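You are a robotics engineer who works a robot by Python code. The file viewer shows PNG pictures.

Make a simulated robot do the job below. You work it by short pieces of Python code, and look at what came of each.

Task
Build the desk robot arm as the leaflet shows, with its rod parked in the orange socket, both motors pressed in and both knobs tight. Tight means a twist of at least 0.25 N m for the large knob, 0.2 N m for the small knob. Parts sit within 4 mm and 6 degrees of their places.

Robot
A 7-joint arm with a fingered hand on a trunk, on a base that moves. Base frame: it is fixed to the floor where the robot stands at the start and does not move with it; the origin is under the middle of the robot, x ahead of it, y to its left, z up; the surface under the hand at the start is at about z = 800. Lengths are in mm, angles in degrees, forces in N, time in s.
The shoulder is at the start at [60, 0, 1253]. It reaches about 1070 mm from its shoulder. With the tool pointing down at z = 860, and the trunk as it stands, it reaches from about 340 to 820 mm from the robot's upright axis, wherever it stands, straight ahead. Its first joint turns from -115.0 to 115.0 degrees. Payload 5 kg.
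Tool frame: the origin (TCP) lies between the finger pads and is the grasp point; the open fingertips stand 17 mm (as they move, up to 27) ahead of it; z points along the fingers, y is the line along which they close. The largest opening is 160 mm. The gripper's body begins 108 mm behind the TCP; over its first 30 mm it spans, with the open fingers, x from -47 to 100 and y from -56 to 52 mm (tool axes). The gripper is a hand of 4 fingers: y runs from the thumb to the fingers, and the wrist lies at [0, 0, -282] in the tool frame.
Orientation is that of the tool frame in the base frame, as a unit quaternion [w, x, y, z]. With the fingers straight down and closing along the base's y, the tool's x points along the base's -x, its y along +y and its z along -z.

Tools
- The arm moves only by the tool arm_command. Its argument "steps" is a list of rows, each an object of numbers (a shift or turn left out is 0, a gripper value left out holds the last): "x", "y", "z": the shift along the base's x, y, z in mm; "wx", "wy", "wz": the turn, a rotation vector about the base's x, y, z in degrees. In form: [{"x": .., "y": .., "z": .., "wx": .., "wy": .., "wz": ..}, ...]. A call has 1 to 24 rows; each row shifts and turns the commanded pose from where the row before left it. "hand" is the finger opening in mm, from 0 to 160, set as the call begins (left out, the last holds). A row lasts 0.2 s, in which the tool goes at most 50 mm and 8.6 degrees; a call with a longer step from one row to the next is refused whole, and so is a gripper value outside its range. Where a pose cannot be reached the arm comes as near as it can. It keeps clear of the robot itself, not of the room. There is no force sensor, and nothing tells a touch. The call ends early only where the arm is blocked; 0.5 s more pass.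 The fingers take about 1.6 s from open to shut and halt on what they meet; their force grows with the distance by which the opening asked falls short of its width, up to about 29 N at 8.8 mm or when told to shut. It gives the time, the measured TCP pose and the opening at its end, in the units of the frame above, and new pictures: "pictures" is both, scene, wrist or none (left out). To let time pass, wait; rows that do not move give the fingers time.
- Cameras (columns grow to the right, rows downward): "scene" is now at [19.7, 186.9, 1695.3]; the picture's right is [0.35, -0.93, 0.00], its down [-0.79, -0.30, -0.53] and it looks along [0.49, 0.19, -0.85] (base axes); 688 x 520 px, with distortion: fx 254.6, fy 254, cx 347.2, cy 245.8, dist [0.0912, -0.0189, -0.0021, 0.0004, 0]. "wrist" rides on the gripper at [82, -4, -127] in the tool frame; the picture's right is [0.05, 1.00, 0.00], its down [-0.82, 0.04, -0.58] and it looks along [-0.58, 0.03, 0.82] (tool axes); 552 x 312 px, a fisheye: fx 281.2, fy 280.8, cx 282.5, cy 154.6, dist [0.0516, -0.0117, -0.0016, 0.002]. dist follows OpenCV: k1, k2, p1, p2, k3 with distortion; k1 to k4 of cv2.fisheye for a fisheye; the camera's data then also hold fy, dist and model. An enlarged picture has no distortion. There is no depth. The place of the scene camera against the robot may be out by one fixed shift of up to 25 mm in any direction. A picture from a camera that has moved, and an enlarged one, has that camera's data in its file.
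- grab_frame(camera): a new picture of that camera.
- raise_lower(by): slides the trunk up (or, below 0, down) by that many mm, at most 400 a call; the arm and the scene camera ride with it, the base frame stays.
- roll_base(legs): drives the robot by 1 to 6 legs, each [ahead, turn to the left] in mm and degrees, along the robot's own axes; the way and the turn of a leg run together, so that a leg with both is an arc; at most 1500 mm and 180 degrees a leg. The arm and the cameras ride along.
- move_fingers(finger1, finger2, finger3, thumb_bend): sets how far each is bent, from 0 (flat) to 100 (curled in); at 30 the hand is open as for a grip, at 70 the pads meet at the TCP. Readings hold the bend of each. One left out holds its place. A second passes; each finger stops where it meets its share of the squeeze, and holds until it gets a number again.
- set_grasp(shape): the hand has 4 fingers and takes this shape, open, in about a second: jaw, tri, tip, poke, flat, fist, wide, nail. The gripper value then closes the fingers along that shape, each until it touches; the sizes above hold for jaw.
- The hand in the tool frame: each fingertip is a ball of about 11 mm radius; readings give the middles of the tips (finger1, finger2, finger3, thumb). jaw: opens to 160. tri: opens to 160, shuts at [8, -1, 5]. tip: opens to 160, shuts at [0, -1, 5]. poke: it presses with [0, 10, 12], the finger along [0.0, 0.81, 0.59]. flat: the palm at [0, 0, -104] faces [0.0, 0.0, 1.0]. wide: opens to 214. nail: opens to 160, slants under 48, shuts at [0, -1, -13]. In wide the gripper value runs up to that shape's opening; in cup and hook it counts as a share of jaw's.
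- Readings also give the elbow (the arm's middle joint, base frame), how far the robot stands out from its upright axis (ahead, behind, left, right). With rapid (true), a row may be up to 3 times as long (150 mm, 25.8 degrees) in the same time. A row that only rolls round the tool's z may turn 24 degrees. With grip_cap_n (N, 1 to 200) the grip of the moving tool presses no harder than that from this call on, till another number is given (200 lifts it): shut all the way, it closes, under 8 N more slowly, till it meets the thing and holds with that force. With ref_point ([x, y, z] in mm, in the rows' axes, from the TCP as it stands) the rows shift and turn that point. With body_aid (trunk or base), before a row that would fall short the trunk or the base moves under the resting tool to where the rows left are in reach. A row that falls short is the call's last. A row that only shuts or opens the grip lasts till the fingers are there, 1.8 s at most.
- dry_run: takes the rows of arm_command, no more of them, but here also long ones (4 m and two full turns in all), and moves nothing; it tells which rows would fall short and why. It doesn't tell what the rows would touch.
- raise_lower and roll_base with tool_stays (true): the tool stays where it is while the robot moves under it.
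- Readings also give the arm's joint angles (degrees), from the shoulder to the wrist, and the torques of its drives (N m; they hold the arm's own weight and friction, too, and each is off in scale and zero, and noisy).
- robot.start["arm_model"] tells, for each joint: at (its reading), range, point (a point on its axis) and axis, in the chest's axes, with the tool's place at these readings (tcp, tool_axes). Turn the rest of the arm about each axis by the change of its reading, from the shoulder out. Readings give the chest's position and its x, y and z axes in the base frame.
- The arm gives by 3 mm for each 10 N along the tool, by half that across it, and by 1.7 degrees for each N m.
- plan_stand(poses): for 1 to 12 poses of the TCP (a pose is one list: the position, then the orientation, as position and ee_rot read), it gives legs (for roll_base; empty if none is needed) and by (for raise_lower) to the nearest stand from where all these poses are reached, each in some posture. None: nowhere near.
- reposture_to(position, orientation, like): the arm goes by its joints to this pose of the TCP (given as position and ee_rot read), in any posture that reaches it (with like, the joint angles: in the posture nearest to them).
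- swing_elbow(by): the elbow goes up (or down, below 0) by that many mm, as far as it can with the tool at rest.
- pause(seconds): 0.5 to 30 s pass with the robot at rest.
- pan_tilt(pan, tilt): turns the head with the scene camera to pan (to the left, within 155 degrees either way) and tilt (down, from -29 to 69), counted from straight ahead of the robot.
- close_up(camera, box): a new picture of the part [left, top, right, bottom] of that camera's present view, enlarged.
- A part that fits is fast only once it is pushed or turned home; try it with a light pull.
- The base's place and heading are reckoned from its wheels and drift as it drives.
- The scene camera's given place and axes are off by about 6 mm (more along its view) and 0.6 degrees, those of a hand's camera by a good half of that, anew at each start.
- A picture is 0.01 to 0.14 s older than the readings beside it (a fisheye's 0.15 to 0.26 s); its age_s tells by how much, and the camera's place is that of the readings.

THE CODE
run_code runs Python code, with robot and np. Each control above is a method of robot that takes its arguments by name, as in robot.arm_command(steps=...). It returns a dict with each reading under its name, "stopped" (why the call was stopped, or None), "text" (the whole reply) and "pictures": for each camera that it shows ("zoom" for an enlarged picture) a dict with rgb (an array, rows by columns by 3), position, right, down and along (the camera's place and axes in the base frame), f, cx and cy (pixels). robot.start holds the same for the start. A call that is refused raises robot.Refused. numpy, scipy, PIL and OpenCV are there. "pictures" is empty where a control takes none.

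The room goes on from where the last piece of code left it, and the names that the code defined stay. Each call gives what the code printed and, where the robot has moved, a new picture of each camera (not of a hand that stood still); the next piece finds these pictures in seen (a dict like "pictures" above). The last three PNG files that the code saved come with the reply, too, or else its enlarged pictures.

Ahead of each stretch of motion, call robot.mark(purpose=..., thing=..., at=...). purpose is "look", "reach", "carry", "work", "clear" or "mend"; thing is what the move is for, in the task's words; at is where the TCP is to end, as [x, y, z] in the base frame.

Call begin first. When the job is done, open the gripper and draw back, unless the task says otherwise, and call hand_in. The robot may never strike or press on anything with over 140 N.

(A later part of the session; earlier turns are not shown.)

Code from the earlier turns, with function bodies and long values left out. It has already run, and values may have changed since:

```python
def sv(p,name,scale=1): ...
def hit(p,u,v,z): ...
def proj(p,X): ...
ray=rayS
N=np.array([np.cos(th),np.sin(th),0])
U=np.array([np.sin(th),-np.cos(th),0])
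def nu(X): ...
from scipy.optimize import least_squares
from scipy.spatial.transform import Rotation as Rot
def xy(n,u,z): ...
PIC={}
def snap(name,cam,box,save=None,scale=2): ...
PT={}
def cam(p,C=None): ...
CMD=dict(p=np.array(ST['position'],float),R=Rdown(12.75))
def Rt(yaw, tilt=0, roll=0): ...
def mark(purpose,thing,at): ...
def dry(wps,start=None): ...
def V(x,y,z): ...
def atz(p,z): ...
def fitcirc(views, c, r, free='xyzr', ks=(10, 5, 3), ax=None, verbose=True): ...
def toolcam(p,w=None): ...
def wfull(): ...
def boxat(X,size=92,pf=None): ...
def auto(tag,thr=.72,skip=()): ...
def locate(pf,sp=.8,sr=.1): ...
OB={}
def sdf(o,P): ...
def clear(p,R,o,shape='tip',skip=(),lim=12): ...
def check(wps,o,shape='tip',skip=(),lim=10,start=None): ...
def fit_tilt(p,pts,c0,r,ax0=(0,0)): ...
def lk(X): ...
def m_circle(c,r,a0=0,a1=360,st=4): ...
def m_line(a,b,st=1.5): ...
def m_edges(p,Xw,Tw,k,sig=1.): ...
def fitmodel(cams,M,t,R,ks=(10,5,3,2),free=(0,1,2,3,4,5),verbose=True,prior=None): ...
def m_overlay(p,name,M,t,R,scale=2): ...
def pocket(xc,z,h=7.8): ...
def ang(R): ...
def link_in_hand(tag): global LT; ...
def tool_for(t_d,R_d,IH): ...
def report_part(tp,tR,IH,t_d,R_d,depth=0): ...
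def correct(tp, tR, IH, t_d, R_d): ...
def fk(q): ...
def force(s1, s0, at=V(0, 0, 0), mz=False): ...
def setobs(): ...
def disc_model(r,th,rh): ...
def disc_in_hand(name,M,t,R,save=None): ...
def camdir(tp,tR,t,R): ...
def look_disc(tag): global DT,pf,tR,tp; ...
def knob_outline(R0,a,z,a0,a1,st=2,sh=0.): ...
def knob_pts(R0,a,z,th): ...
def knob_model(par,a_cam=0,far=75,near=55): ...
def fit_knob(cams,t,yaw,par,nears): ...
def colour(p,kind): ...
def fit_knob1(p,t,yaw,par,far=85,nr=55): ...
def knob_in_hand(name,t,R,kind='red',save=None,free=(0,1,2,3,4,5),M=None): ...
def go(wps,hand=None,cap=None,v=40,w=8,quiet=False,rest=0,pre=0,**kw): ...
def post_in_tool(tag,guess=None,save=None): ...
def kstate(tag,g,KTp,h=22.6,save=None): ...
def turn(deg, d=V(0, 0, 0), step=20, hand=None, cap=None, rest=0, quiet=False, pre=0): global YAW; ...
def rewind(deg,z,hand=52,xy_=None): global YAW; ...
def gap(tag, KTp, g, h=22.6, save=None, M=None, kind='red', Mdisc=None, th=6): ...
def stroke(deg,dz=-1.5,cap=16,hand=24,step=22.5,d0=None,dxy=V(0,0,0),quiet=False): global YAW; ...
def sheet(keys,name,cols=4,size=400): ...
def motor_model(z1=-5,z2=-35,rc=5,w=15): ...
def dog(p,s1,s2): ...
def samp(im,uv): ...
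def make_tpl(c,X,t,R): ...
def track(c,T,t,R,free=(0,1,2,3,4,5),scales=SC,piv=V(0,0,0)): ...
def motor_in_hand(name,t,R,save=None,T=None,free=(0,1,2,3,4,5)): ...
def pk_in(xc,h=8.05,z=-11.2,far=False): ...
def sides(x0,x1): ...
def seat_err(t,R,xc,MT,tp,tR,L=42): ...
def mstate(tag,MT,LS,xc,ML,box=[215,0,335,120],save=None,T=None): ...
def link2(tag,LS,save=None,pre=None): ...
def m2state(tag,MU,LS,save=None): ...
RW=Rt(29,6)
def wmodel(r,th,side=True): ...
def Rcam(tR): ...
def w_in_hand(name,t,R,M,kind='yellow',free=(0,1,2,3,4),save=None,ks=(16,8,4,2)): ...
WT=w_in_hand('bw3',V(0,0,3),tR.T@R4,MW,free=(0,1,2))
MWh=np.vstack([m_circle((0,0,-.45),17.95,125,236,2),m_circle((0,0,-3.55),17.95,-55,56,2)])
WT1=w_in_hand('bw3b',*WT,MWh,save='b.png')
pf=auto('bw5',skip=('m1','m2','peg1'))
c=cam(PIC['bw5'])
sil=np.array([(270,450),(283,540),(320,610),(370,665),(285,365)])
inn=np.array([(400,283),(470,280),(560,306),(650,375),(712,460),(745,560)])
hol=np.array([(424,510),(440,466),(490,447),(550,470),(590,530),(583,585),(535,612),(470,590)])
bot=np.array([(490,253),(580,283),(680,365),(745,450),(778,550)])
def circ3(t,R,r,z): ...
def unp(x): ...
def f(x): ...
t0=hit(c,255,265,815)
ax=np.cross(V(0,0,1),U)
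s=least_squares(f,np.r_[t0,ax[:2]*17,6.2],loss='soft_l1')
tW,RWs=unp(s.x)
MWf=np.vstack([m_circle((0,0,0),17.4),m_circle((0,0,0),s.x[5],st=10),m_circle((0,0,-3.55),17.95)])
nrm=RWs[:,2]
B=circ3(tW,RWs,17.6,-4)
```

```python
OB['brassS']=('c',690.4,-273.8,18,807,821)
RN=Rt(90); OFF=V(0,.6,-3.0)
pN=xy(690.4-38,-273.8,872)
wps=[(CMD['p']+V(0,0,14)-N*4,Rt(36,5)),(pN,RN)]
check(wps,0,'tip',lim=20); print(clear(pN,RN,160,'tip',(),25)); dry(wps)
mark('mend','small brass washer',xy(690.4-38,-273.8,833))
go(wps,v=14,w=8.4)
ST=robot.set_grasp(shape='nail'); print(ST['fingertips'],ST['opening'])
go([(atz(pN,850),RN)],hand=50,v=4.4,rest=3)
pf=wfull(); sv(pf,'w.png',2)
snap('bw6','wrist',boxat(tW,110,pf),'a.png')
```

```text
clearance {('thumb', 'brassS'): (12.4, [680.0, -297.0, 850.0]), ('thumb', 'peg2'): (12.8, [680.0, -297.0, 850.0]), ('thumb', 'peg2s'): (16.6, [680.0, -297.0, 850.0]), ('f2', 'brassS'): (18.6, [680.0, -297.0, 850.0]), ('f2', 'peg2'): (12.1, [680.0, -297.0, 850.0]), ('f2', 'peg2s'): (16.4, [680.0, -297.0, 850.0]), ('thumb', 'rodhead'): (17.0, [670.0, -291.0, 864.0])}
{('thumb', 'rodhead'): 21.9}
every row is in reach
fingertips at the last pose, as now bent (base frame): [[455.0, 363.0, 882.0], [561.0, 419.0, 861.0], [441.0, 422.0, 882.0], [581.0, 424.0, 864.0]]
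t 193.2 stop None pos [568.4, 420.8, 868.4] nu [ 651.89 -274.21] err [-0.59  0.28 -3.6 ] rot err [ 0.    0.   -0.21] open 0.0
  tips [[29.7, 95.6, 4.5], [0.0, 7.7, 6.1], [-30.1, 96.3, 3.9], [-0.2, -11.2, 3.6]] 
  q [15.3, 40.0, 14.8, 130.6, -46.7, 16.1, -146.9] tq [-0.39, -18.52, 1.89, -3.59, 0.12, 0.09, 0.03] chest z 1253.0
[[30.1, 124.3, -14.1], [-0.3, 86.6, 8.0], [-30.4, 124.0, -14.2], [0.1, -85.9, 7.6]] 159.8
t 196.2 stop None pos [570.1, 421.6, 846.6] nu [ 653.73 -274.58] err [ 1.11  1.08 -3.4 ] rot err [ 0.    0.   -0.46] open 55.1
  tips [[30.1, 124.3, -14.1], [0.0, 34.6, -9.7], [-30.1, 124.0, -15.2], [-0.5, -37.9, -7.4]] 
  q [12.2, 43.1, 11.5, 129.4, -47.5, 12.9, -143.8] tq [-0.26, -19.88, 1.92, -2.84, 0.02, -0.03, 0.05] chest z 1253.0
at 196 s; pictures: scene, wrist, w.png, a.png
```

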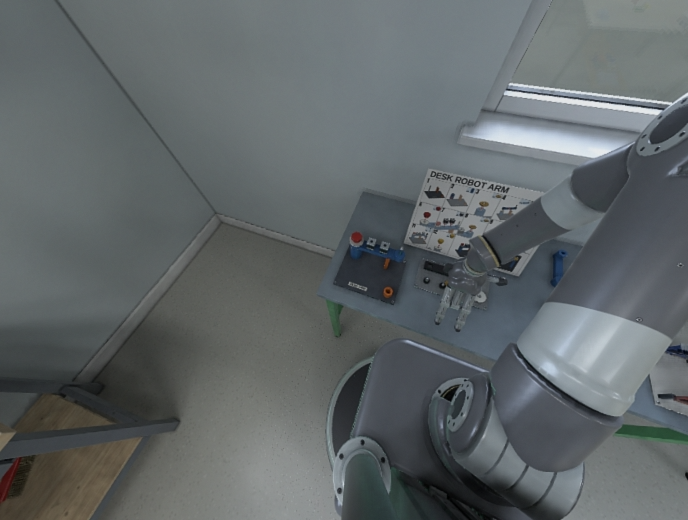

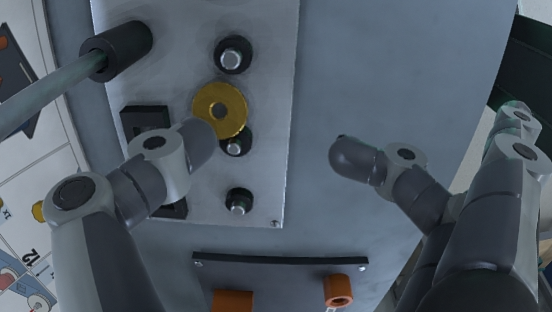

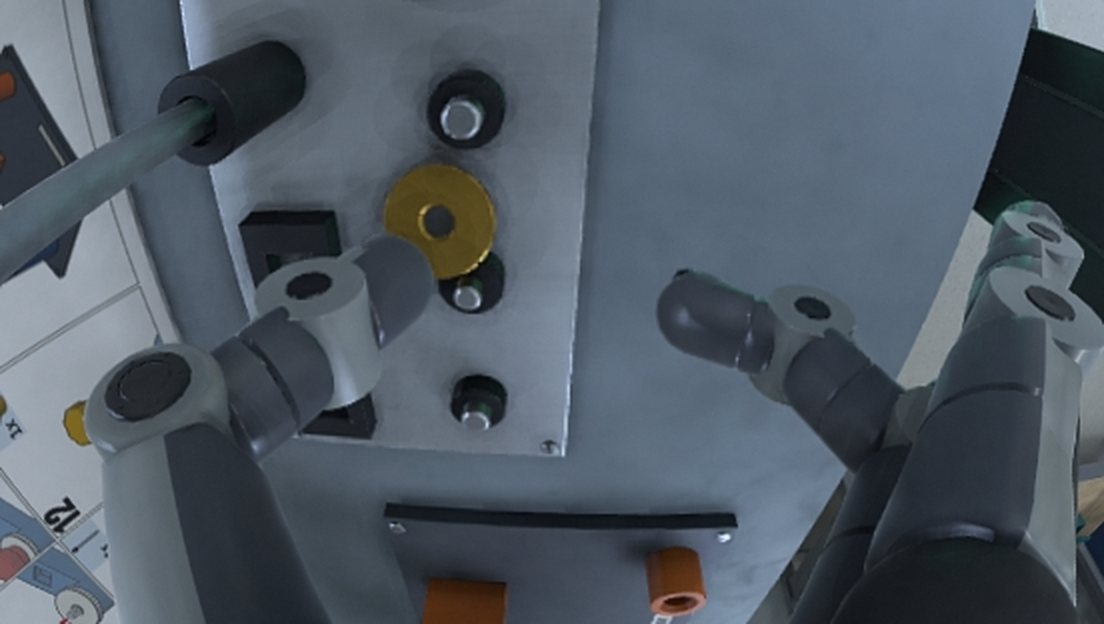

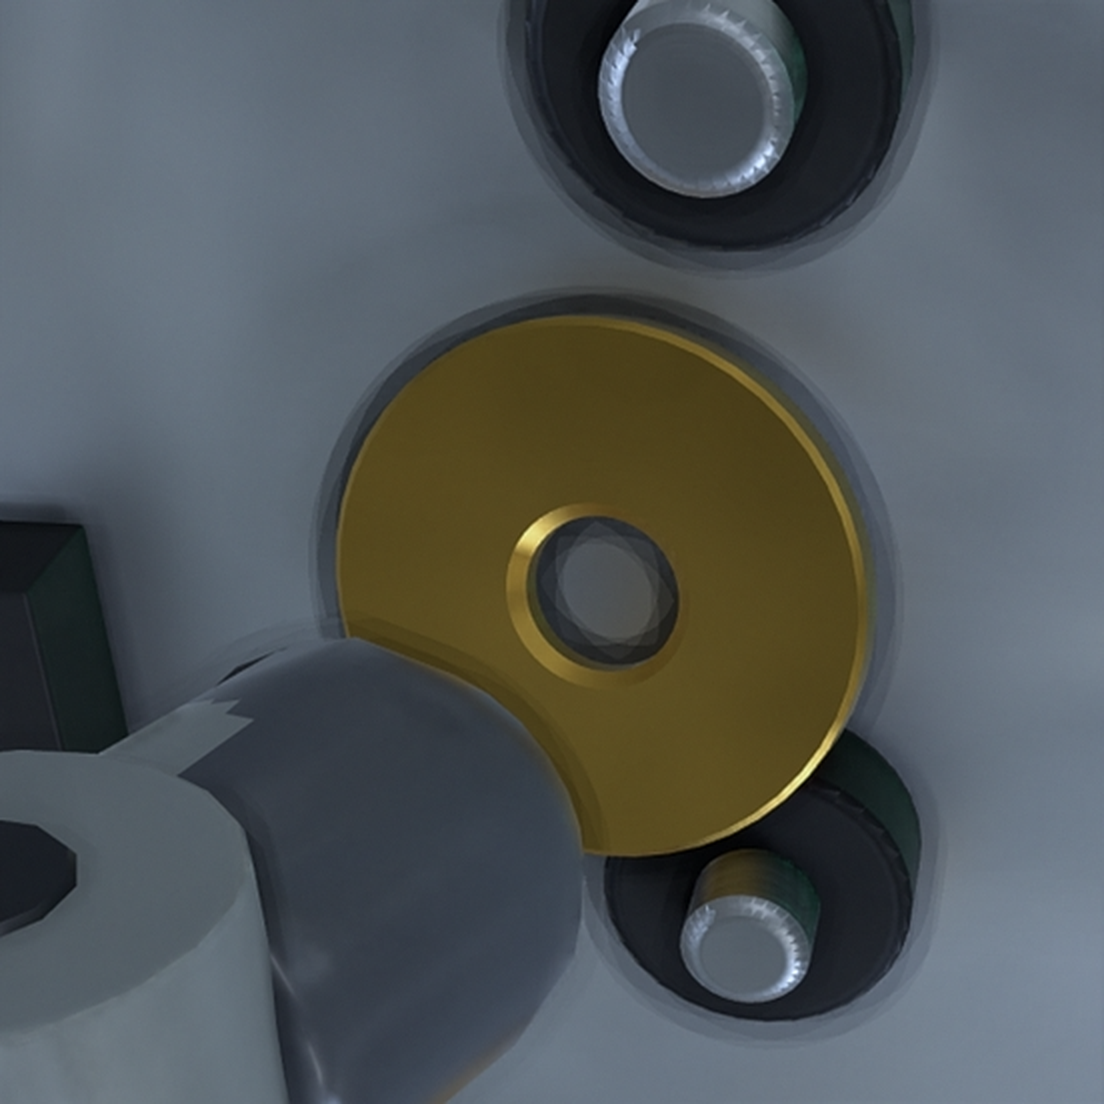

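```python
r=robot.grab_frame(camera='wrist'); print({k:r.get(k) for k in('time_s','opening','fingertips','bend','position')})
snap('n1','wrist',[140,90,260,210],'a.png'); snap('n2','wrist',[310,90,430,210],'b.png')
snap('sn1','scene',[420,270,490,330],'c.png')
```

```text
{'time_s': None, 'opening': None, 'fingertips': None, 'bend': None, 'position': None}
at 196 s; pictures: a.png, b.png, c.png
```

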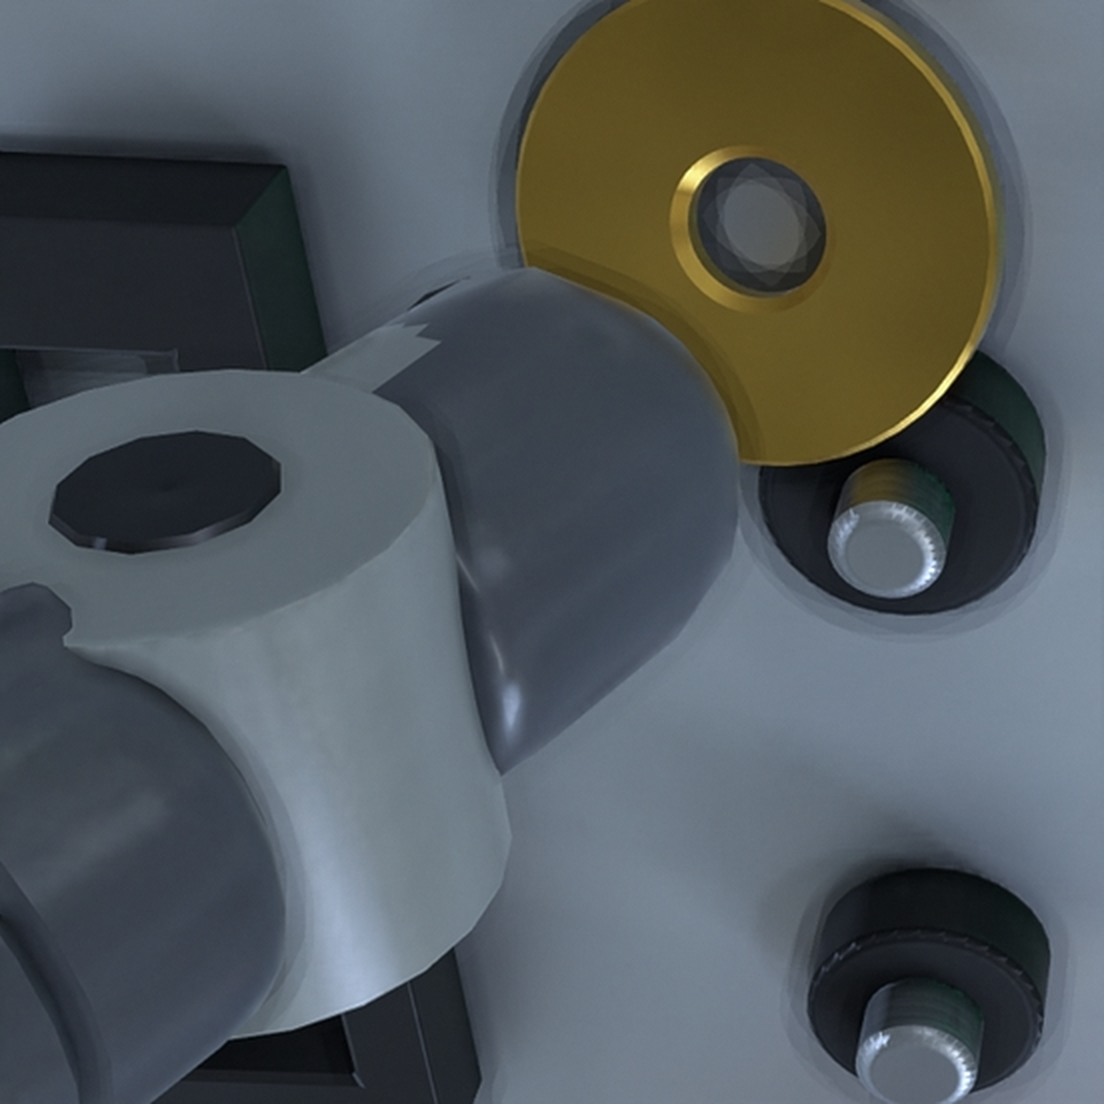

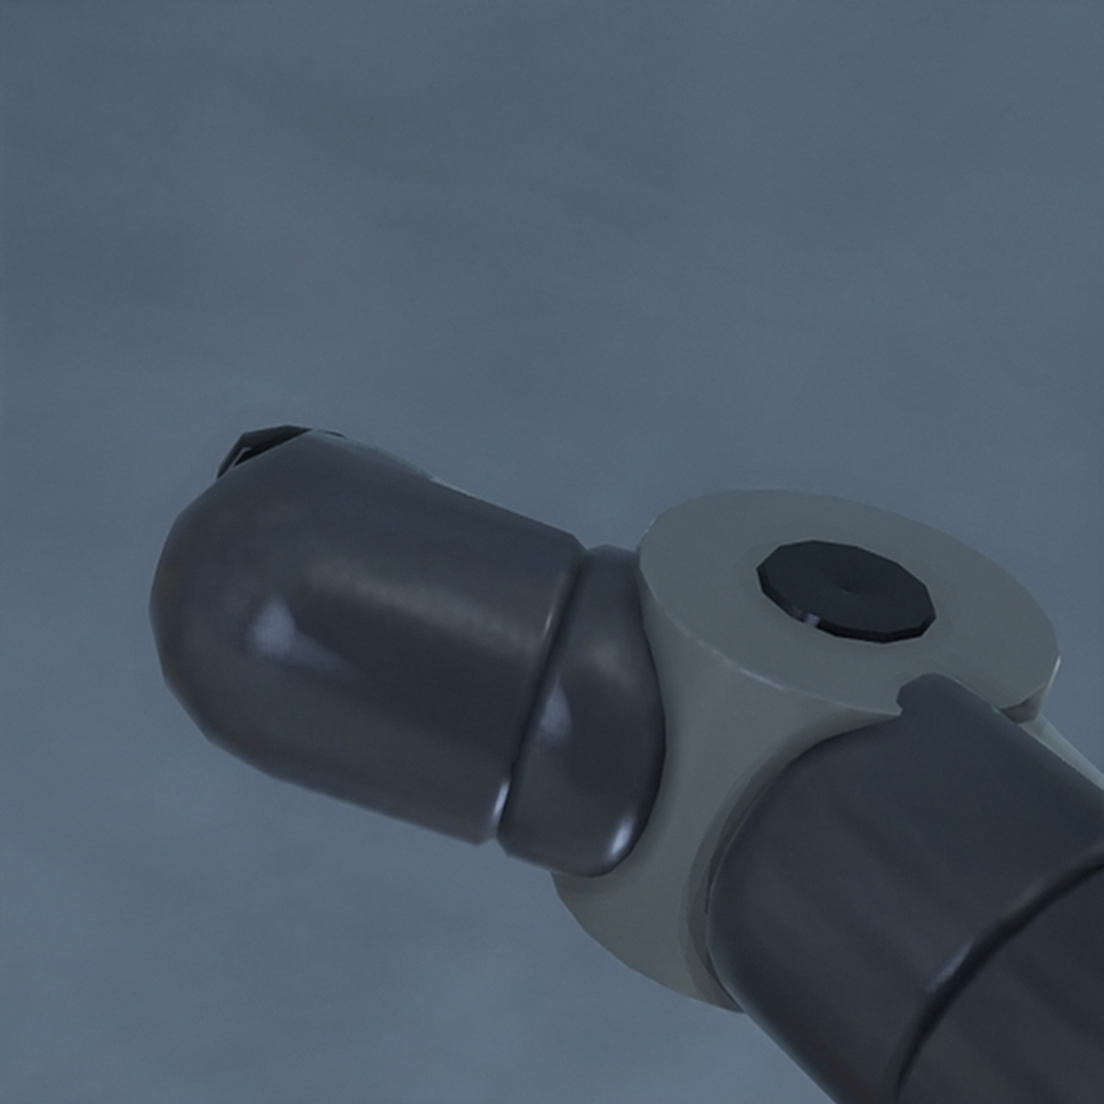

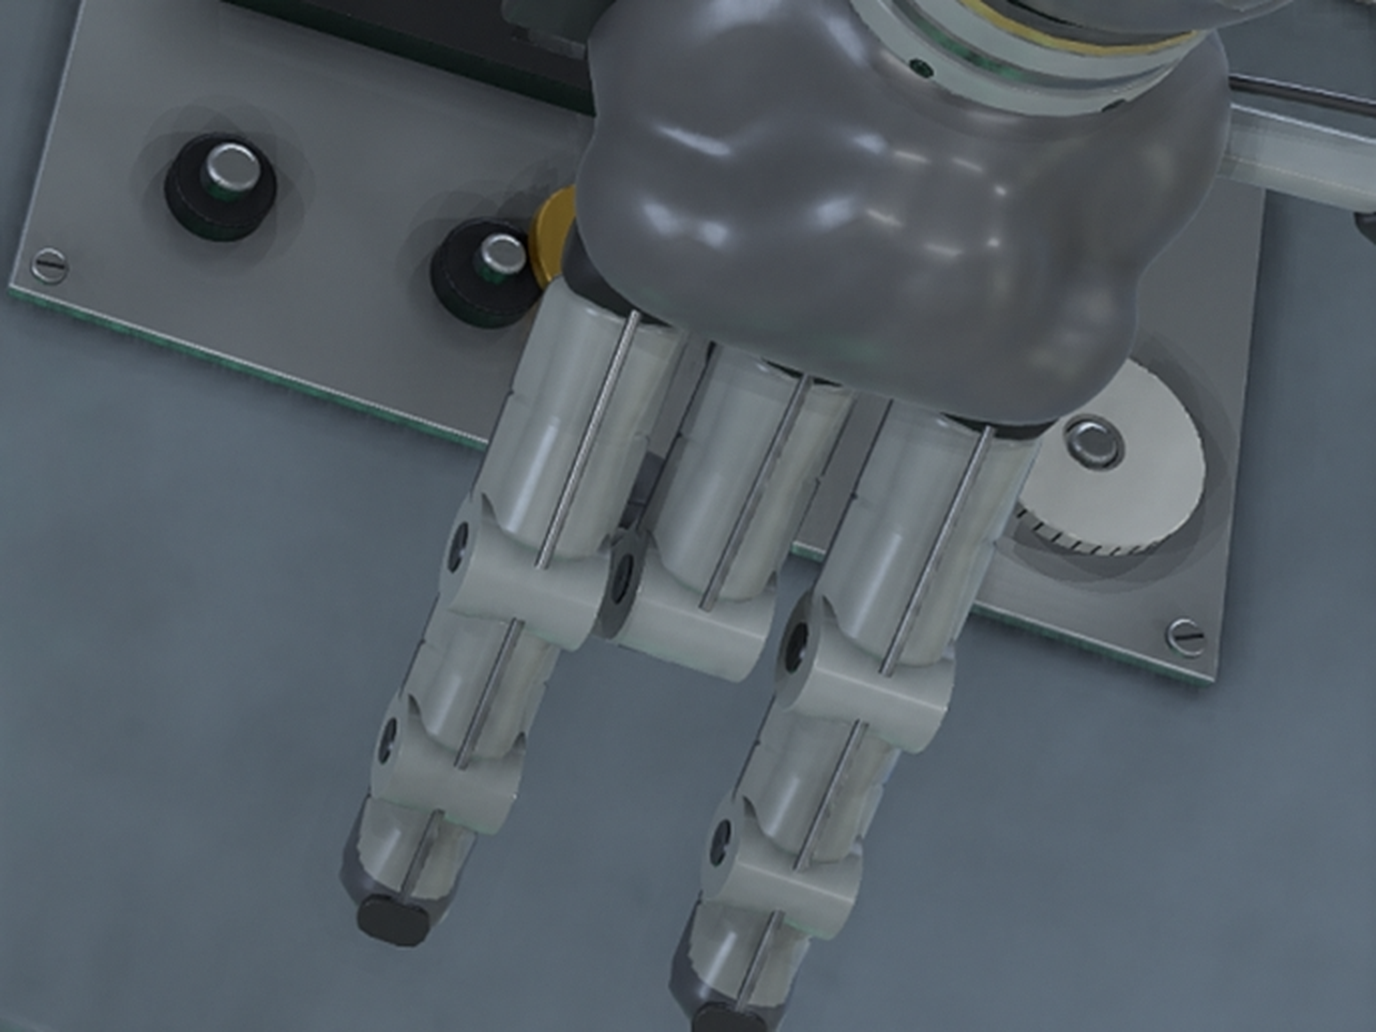

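```python
def sphere_from(p,pts,r=None,x0=0.):
    c=toolcam(p); D=np.array([ray(c,(u-.5)/2,(v-.5)/2)[1] for u,v in pts]); D/=np.linalg.norm(D,axis=1)[:,None]; o=c['position']
    def f(y): C=V(x0,y[0],y[1]); return np.linalg.norm(np.cross(C-o,D),axis=1)-(y[2] if r is None else r)
    m=D.mean(0); g=o+m*(x0-o[0])/m[0]
    s=least_squares(f,[g[1]*1.3,g[2],11]); return s.x.round(1),s.fun.round(1)
print('finger',sphere_from(PIC['n2'],[(215,482),(180,515),(152,590),(160,665),(205,735),(270,778)]))
print('thumb',sphere_from(PIC['n1'],[(535,268),(600,290),(660,325),(715,385),(738,460),(730,550),(680,635)]))
print('tip finger',sphere_from(PIC['bw2'],[(990,425),(945,470),(928,550),(940,630),(975,690),(1040,738)]))
print('tip thumb',sphere_from(PIC['bw2'],[(40,360),(100,400),(150,455),(175,540),(165,620),(125,700)]))
def onx(p,u,v,x):
    c=toolcam(p); o,d=ray(c,(u-.5)/2,(v-.5)/2); return (o+d*(x-o[0])/d[0]).round(1)
print('nail tip',onx(PIC['n2'],218,472,4),onx(PIC['n2'],240,435,6.5),onx(PIC['n2'],290,425,7))
print('finger pin',onx(PIC['n2'],845,590,12),'thumb pin',onx(PIC['n1'],165,488,14),'thumb nail',onx(PIC['n1'],440,290,8))
print(ST['bend'],ST['fingertips'])
```

```text
finger (array([ 34.8, -11.6,  10.3]), array([-0.1,  0.1,  0. , -0. , -0.1,  0.1]))
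thumb (array([-44.5,  -3.5,  13.1]), array([ 0.1, -0.2, -0.1,  0.2,  0. , -0. , -0. ]))
tip finger (array([35. ,  5.9, 12. ]), array([-0.2,  0.3, -0.1, -0.1, -0. ,  0.1]))
tip thumb (array([-36.4,   1.1,  13. ]), array([ 0. , -0.1,  0.1,  0. , -0.1,  0.1]))
nail tip [ 4.  29.1 -2.7] [ 6.5 30.1 -2.4] [ 7.  33.2 -1.8]
finger pin [ 12.   57.  -24.8] thumb pin [ 14.  -53.6 -26.1] thumb nail [  8.  -50.7   6.1]
[2.0, 61.0, 2.0, 42.0] [[30.1, 124.3, -14.1], [0.0, 34.6, -9.7], [-30.1, 124.0, -15.2], [-0.5, -37.9, -7.4]]
at 196 s; pictures: none, as the robot has not moved
```

```python
ST=robot.pause(seconds=0.5); print(ST['bend'],ST['fingertips'],ST['opening'],ST['position'])
snap('n1','wrist',[140,90,260,210],'a.png'); snap('n2','wrist',[310,90,430,210],'b.png')
```

```text
[3.0, 63.0, 2.0, 45.0] [[30.2, 122.4, -11.7], [-0.2, 33.1, -11.2], [-30.4, 122.9, -12.5], [-0.6, -37.7, -9.3]] 48.3 [570.1, 421.6, 846.6]
at 197 s; pictures: scene, wrist, a.png, b.png
```

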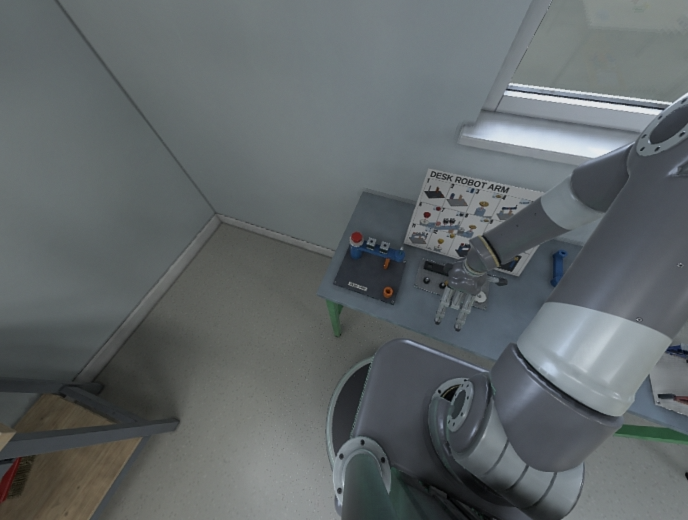

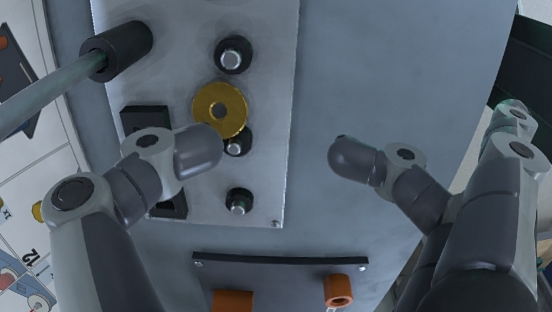

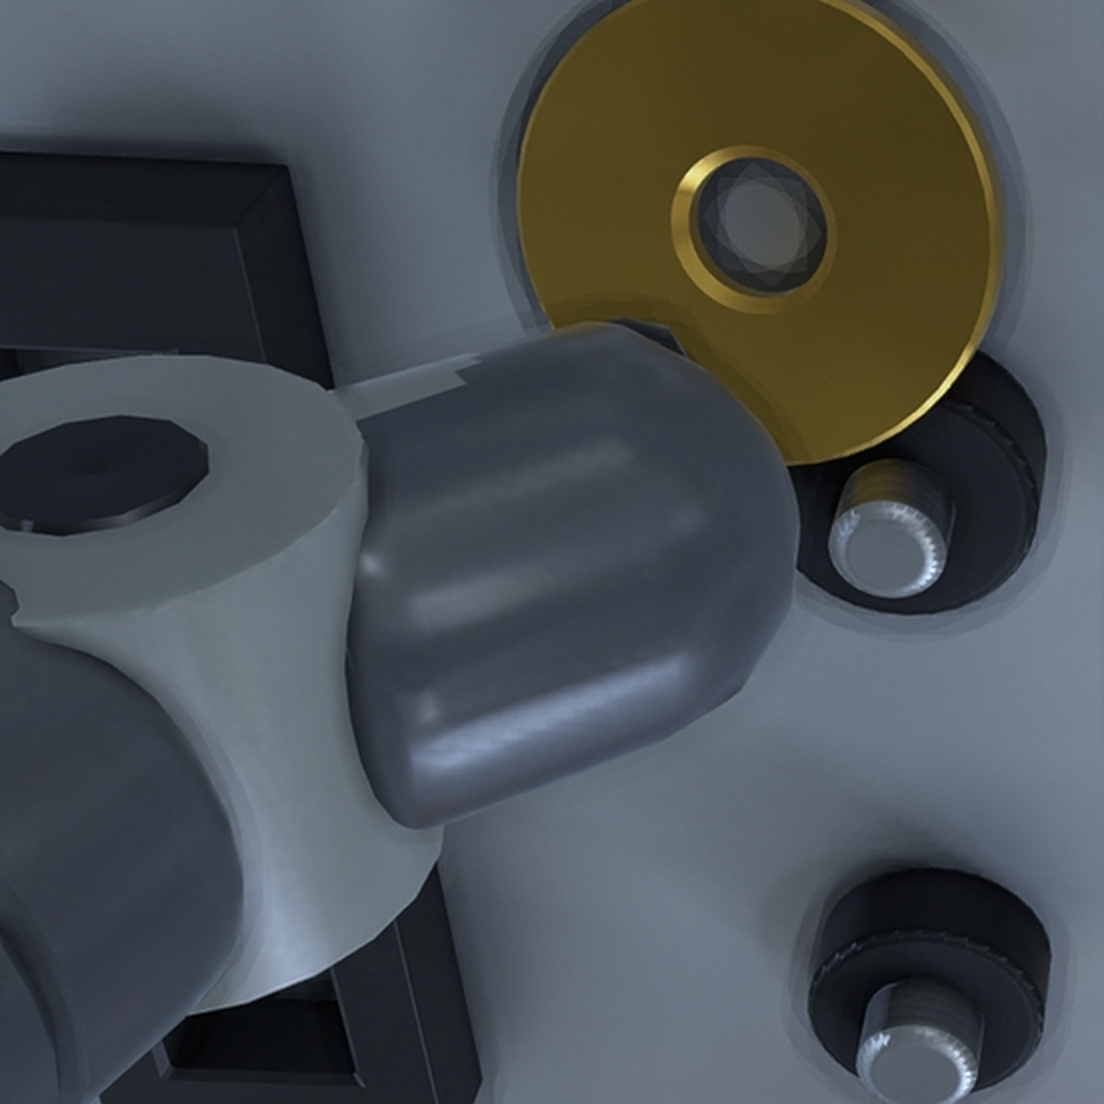

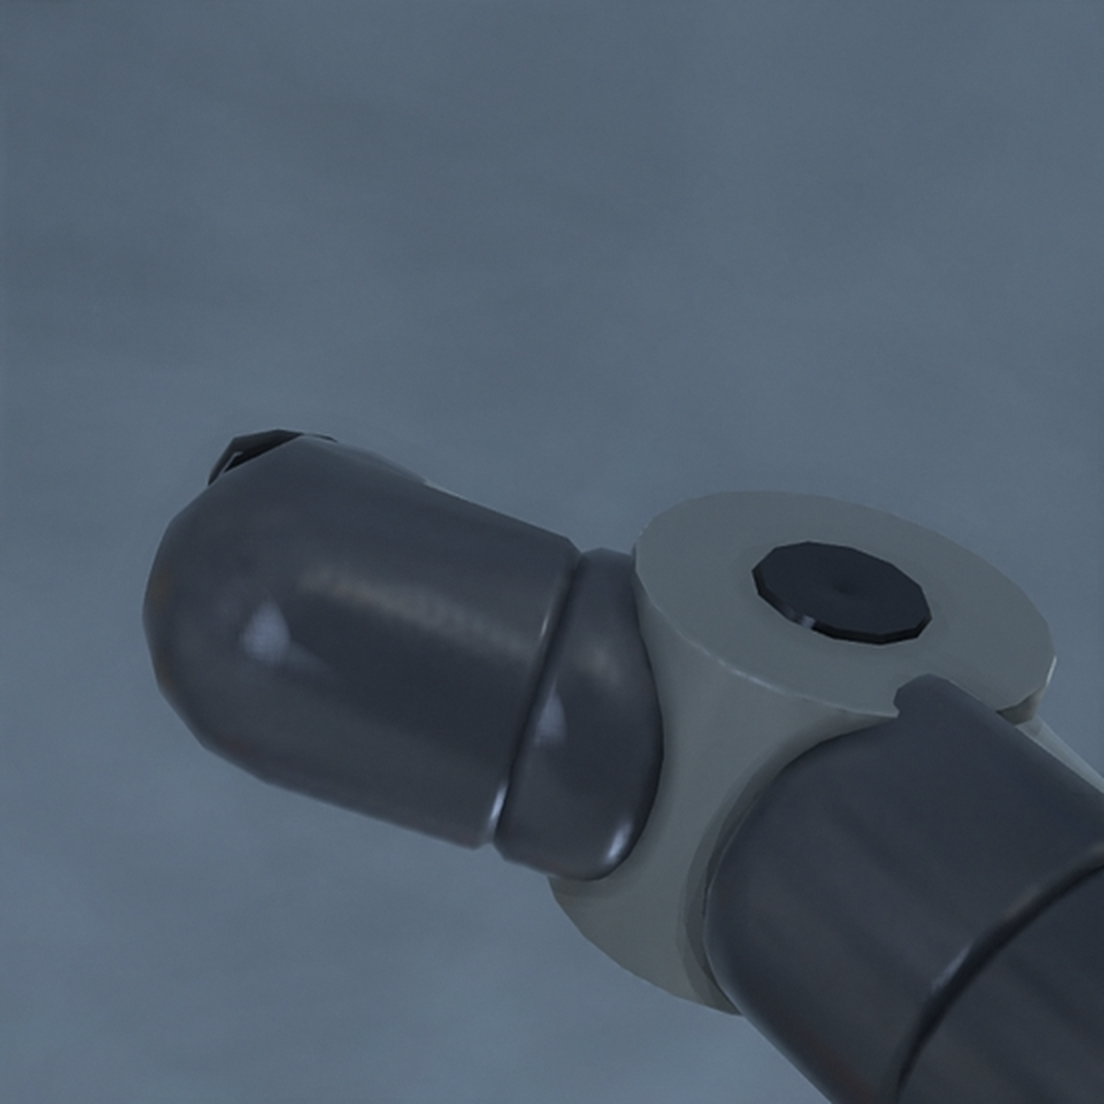

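```python
print('finger',sphere_from(PIC['n2'],[(208,485),(170,522),(145,595),(153,670),(200,742),(265,780)]))
print('thumb',sphere_from(PIC['n1'],[(615,322),(690,360),(760,415),(797,490),(795,590),(742,690)]))
print('thumb nail',onx(PIC['n1'],685,350,4),onx(PIC['n1'],668,328,7),onx(PIC['n1'],630,321,8),'thumb pin',onx(PIC['n1'],97,468,14))
print('finger nail',onx(PIC['n2'],210,475,4),onx(PIC['n2'],232,440,6.5))
pf=auto('bw7',skip=('m1','m2')); tp,tR=locate(pf)
snap('bw7','wrist',boxat(tW,110,pf)); c=cam(PIC['bw7'])
dh=atz(RWs[:,2],0); dh/=np.linalg.norm(dh)
Mr=np.vstack([m_circle((0,0,-.45),17.95,0,360,3)])
cy=colour(c,'yellow')
t7,R7=fitmodel([cy],Mr,tW,RWs,ks=(20,10,5,3),free=(0,1,2)); m_overlay(c,'a.png',np.vstack([Mr,m_circle((0,0,0),6.12,st=10)]),t7,R7); print(nu(t7))
# tray's front edge and the block's corner
snap('tr1','wrist',[240,60,340,160],'b.png'); ct=cam(PIC['tr1'])
print('block corner top',nu(hit(cam(PIC['n1']),234/2,228/2,817)),'bottom',nu(hit(cam(PIC['n1']),288/2,166/2,807)))
```

```text
finger (array([ 34.2, -12. ,  10.1]), array([-0.1,  0.1, -0. , -0. , -0. ,  0. ]))
thumb (array([-39.6,  -9.2,  12.9]), array([ 0.2, -0.3,  0.1,  0.2, -0.1, -0. ]))
thumb nail [  4.  -36.2   6.8] [  7.  -36.4   4.2] [  8.  -38.4   3.1] thumb pin [ 14.  -57.5 -24.5]
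finger nail [ 4.  28.6 -3.1] [ 6.5 29.5 -3. ]
bw7 [('peg1', 0.72), ('peg2', 0.91), ('peg3', 0.85)]
locate [0.52, 0.1, -1.15, -0.01, 0.0, 0.03] rms 0.73 tool [569.9 421.6 846.8] tool-cmd [ 0.9  1.1 -3.2] rot [0.05, -0.06, -0.34]
fit med 0.40 n 99 t [605.69, 429.65, 816.17] rot [14.89, 10.69, 0.0]
[ 690.2 -274.   816.2]
block corner top [ 727.3 -274.9  817. ] bottom [ 726.9 -274.7  807. ]
at 197 s; pictures: a.png, b.png
```

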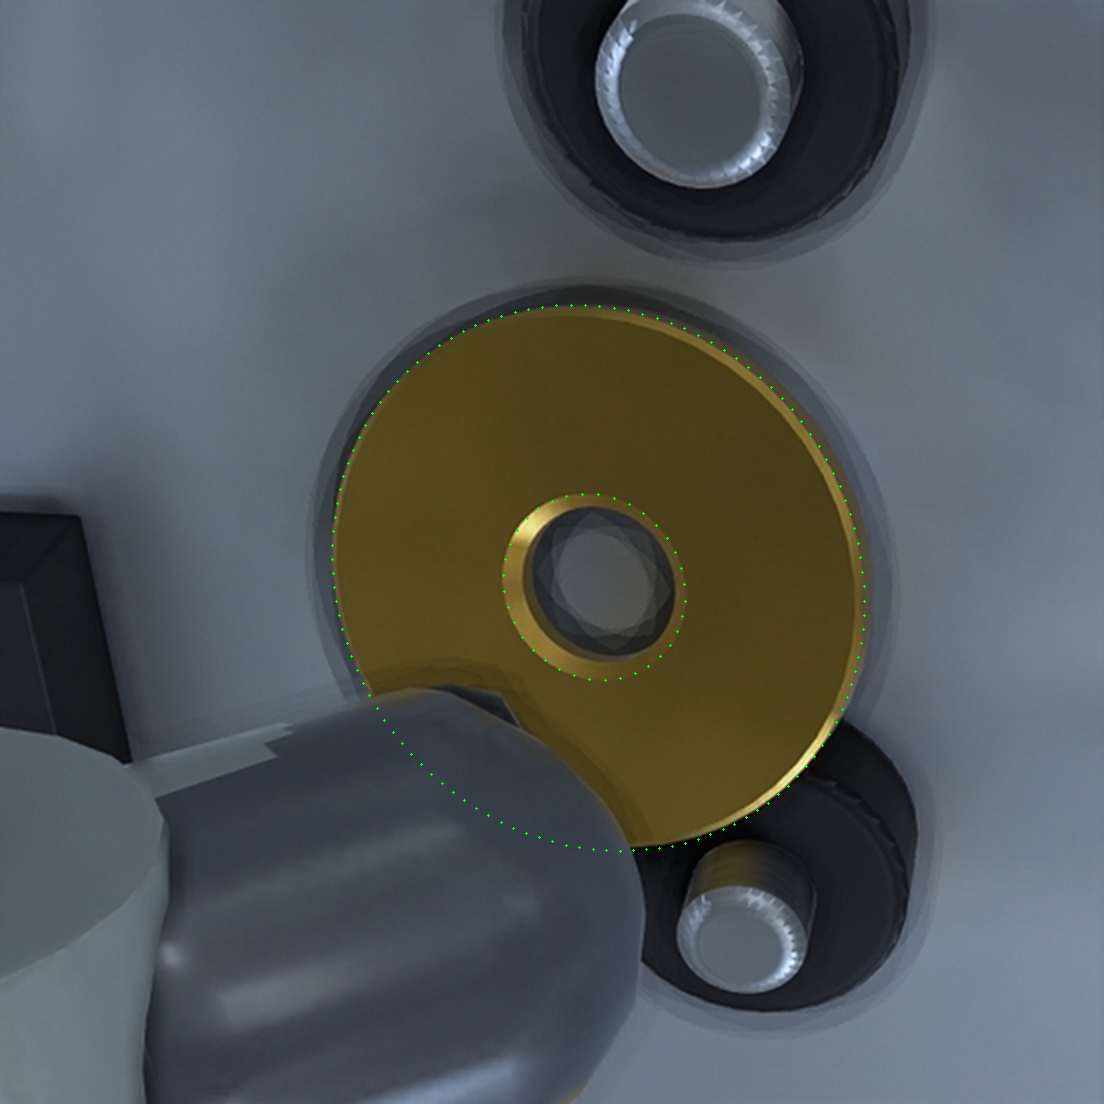

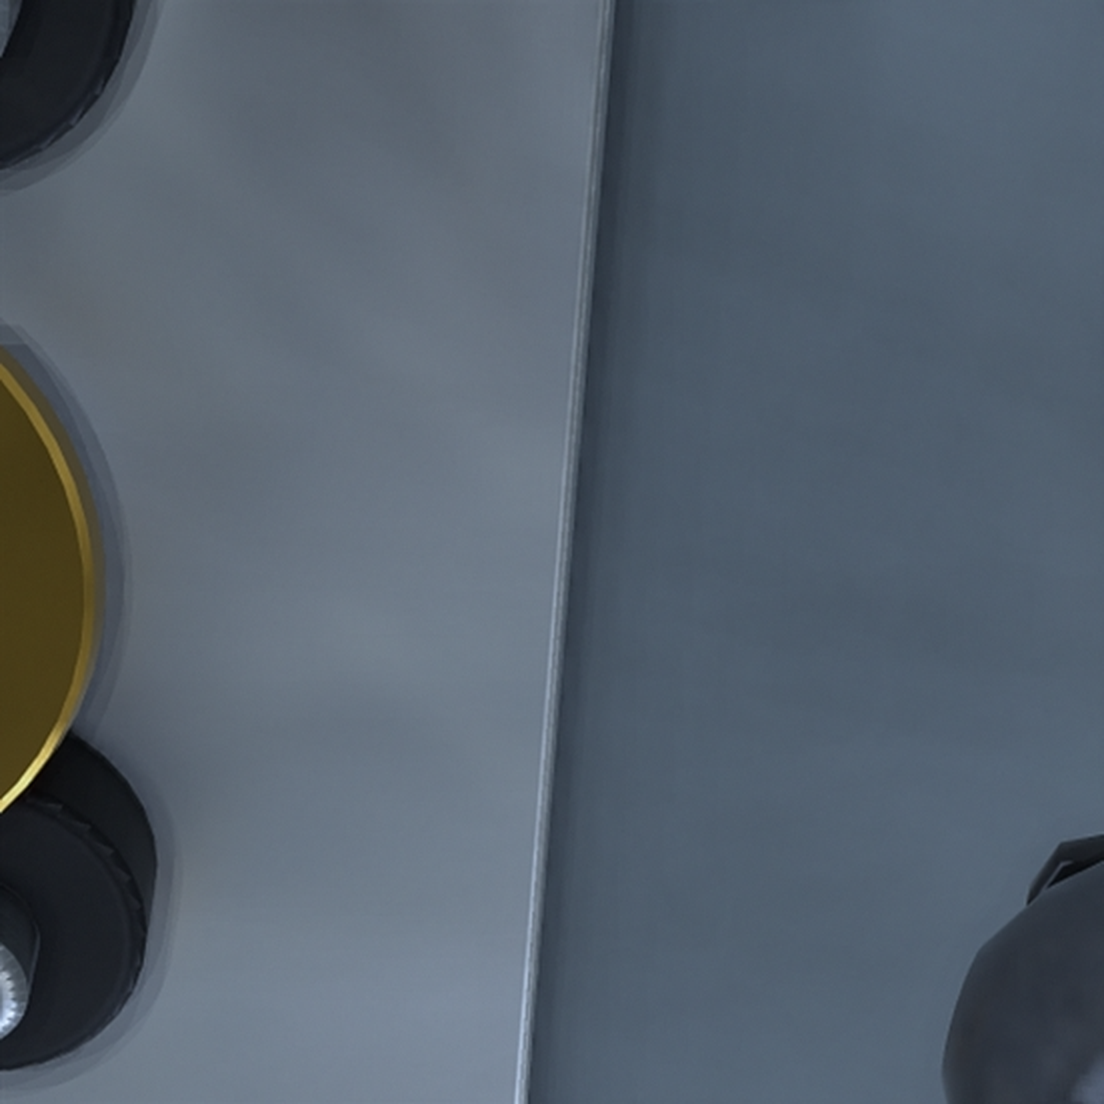

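```python
print('tray edge',nu(hit(ct,570/2,550/2,807)))
S7=dict(ST)
d0=xy(690.3-38.3,-273.6,818.0)-tp
p1=CMD['p']+d0
go([(p1+V(0,0,6),RN,9),(p1,RN,3)],rest=2)
print(force(ST,S7)[0].round(1))
pf=wfull(); snap('bw8','wrist',boxat(tW,110,pf),'a.png')
```

```text
tray edge [ 645.1 -274.8  807. ]
t 198.6 stop None pos [567.7, 419.7, 817.1] nu [ 650.95 -273.31] err [-0.09  0.55 -4.09] rot err [ 0.    0.   -0.46] open 50.0
  tips [[30.4, 115.0, -6.9], [0.8, 34.6, -9.9], [-30.4, 122.9, -12.5], [0.2, -37.6, -12.2]] 
  q [8.2, 47.3, 7.0, 128.0, -48.2, 8.2, -140.1] tq [-0.08, -20.31, 1.46, -2.36, 0.02, 0.0, 0.0] chest z 1253.0
[ 0.6  0.3 -2.5]
at 199 s; pictures: scene, wrist, a.png
```

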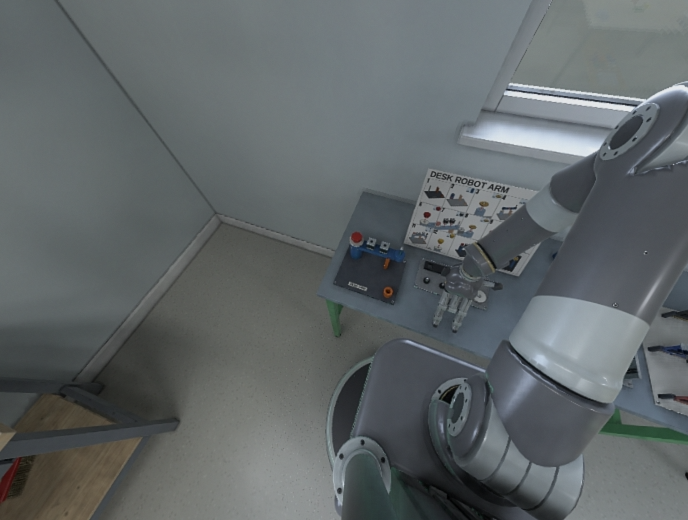

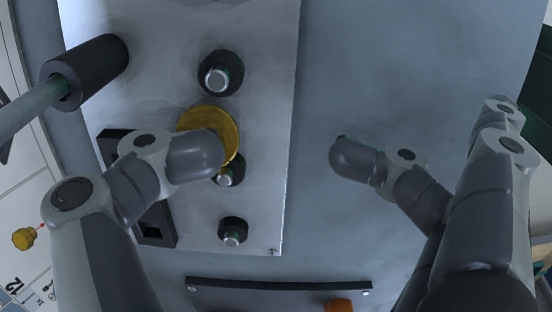

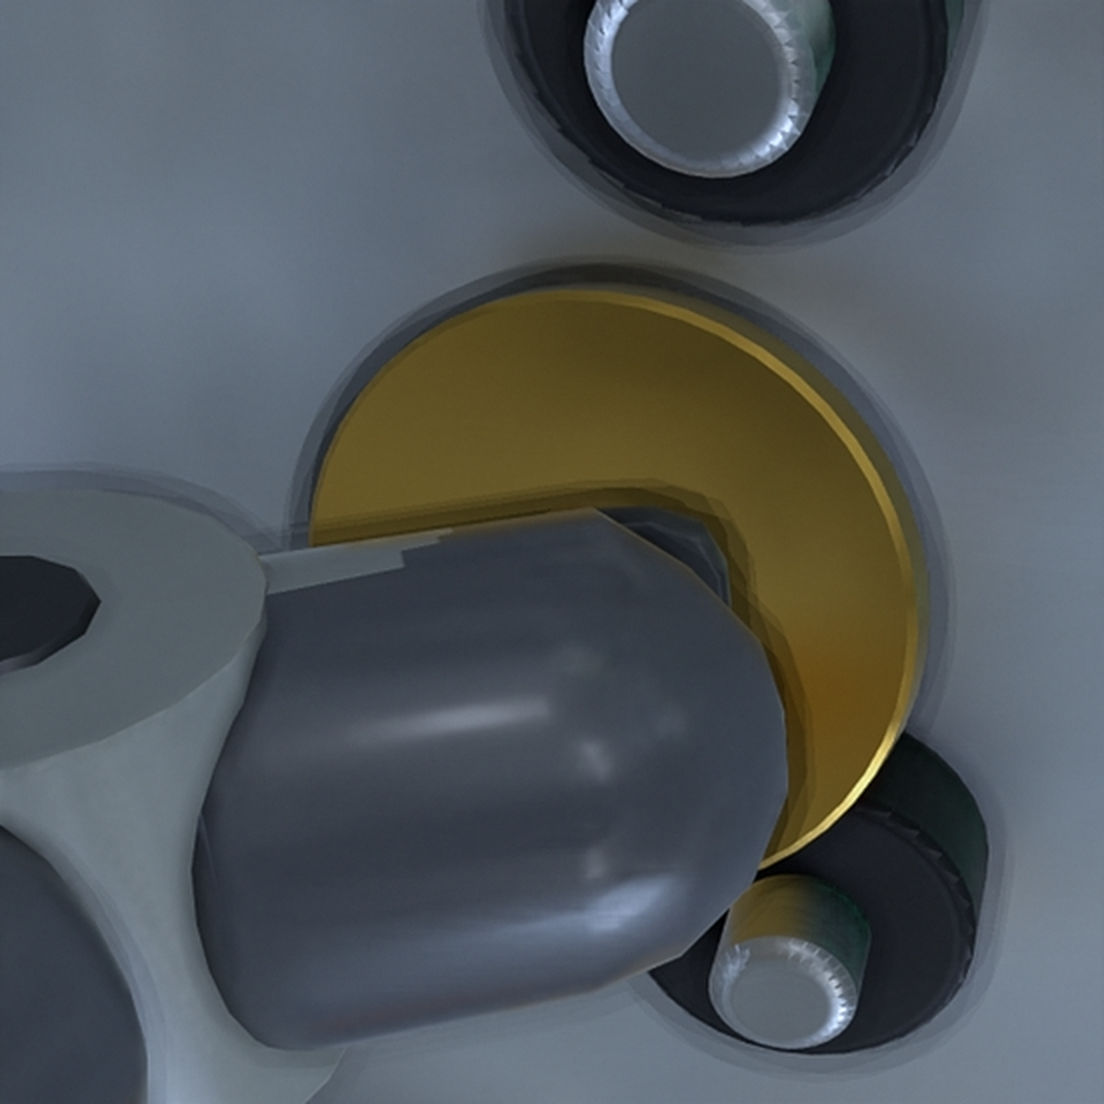

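```python
S8=dict(ST)
go([(CMD['p']+U*6.5+N*1.5+V(0,0,-2),RN)],v=2.4,rest=2)
print(force(ST,S8)[0].round(1))
pf=wfull(); snap('bw9','wrist',boxat(tW,110,pf),'a.png')
```

```text
t 200.1 stop None pos [570.6, 412.8, 815.8] nu [ 652.13 -265.92] err [-0.18 -0.39 -3.39] rot err [ 0.    0.   -0.46] open 50.0
  tips [[30.1, 116.8, -8.0], [0.8, 34.6, -9.9], [-30.4, 122.9, -12.5], [0.2, -37.6, -12.2]] 
  q [9.4, 47.8, 7.1, 127.5, -48.7, 8.2, -140.8] tq [0.06, -20.12, 1.6, -2.64, 0.02, 0.02, -0.01] chest z 1253.0
[-0.3  0.1  0.5]
at 200 s; pictures: scene, wrist, a.png
```

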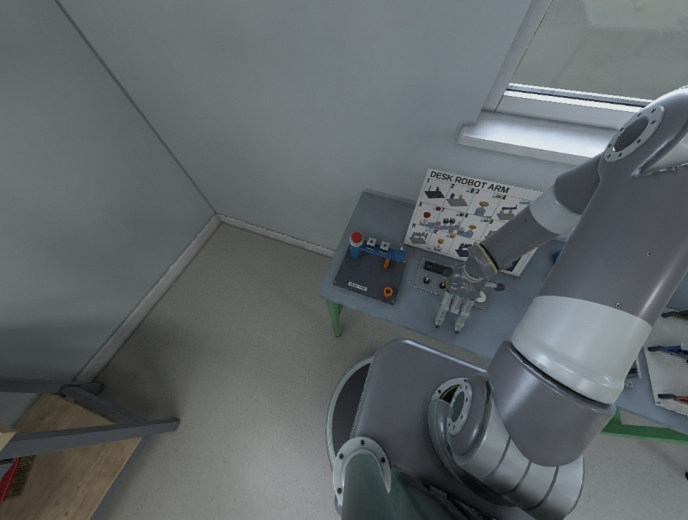

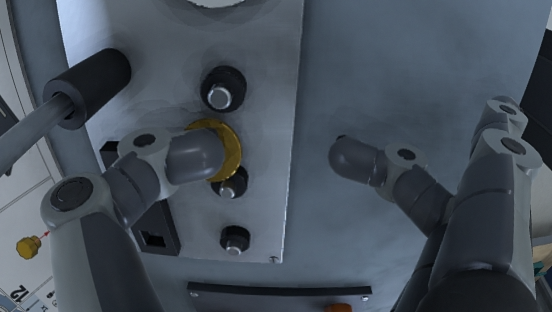

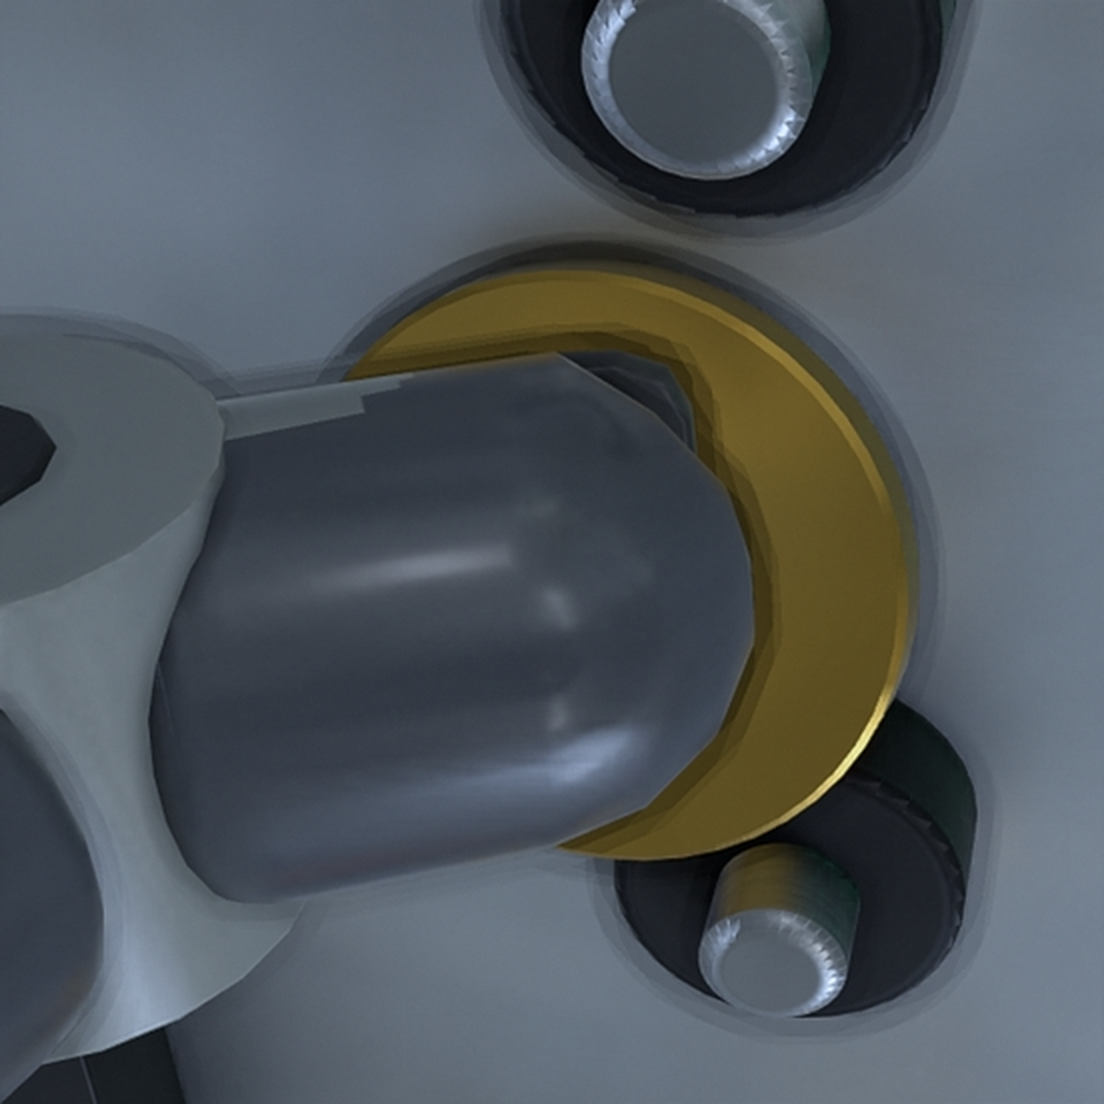

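```python
pf=auto('bw9',skip=('m1','m2')); tp,tR=locate(pf)
c=cam(PIC['bw9']); Rl=R7@Rcam(tR)
Mv=m_circle((0,0,-.45),17.95,-170,30,3)
t9,R9=fitmodel([colour(c,'yellow')],Mv,t7,Rl,ks=(20,10,5,3),free=(0,1,2)); m_overlay(c,'b.png',Mv,t9,R9); print(nu(t9))
p2=CMD['p']+(xy(690.6-50,-273.2,838)-tp)
go([(CMD['p']+V(0,0,20),RN,10),(p2,RN,5)],hand=75,rest=5)
pf=wfull(); snap('bw10','wrist',boxat(tW,110,pf),'a.png')
```

```text
bw9 [('peg2', 0.79), ('peg3', 0.81)]
locate [0.92, -0.1, -1.71, -0.04, 0.0, 0.1] rms 0.71 tool [571.7 413.7 814.8] tool-cmd [ 0.9  0.5 -4.4] rot [0.0, 0.04, -0.33]
fit med 0.39 n 67 t [605.76, 430.56, 814.58] rot [5.46, 18.99, -75.93]
[ 690.5 -274.8  814.6]
t 202.2 stop None pos [556.6, 416.4, 839.2] nu [ 639.38 -272.73] err [-0.13 -0.24 -3.22] rot err [ 0.    0.   -0.46] open 74.9
  tips [[30.2, 123.2, -13.1], [0.1, 47.7, 6.2], [-30.4, 122.9, -12.5], [0.0, -49.5, 3.8]] 
  q [10.1, 43.6, 8.8, 131.0, -48.7, 9.6, -140.6] tq [0.12, -19.18, 1.7, -2.67, 0.01, 0.0, -0.01] chest z 1253.0
at 202 s; pictures: scene, wrist, b.png, a.png
```

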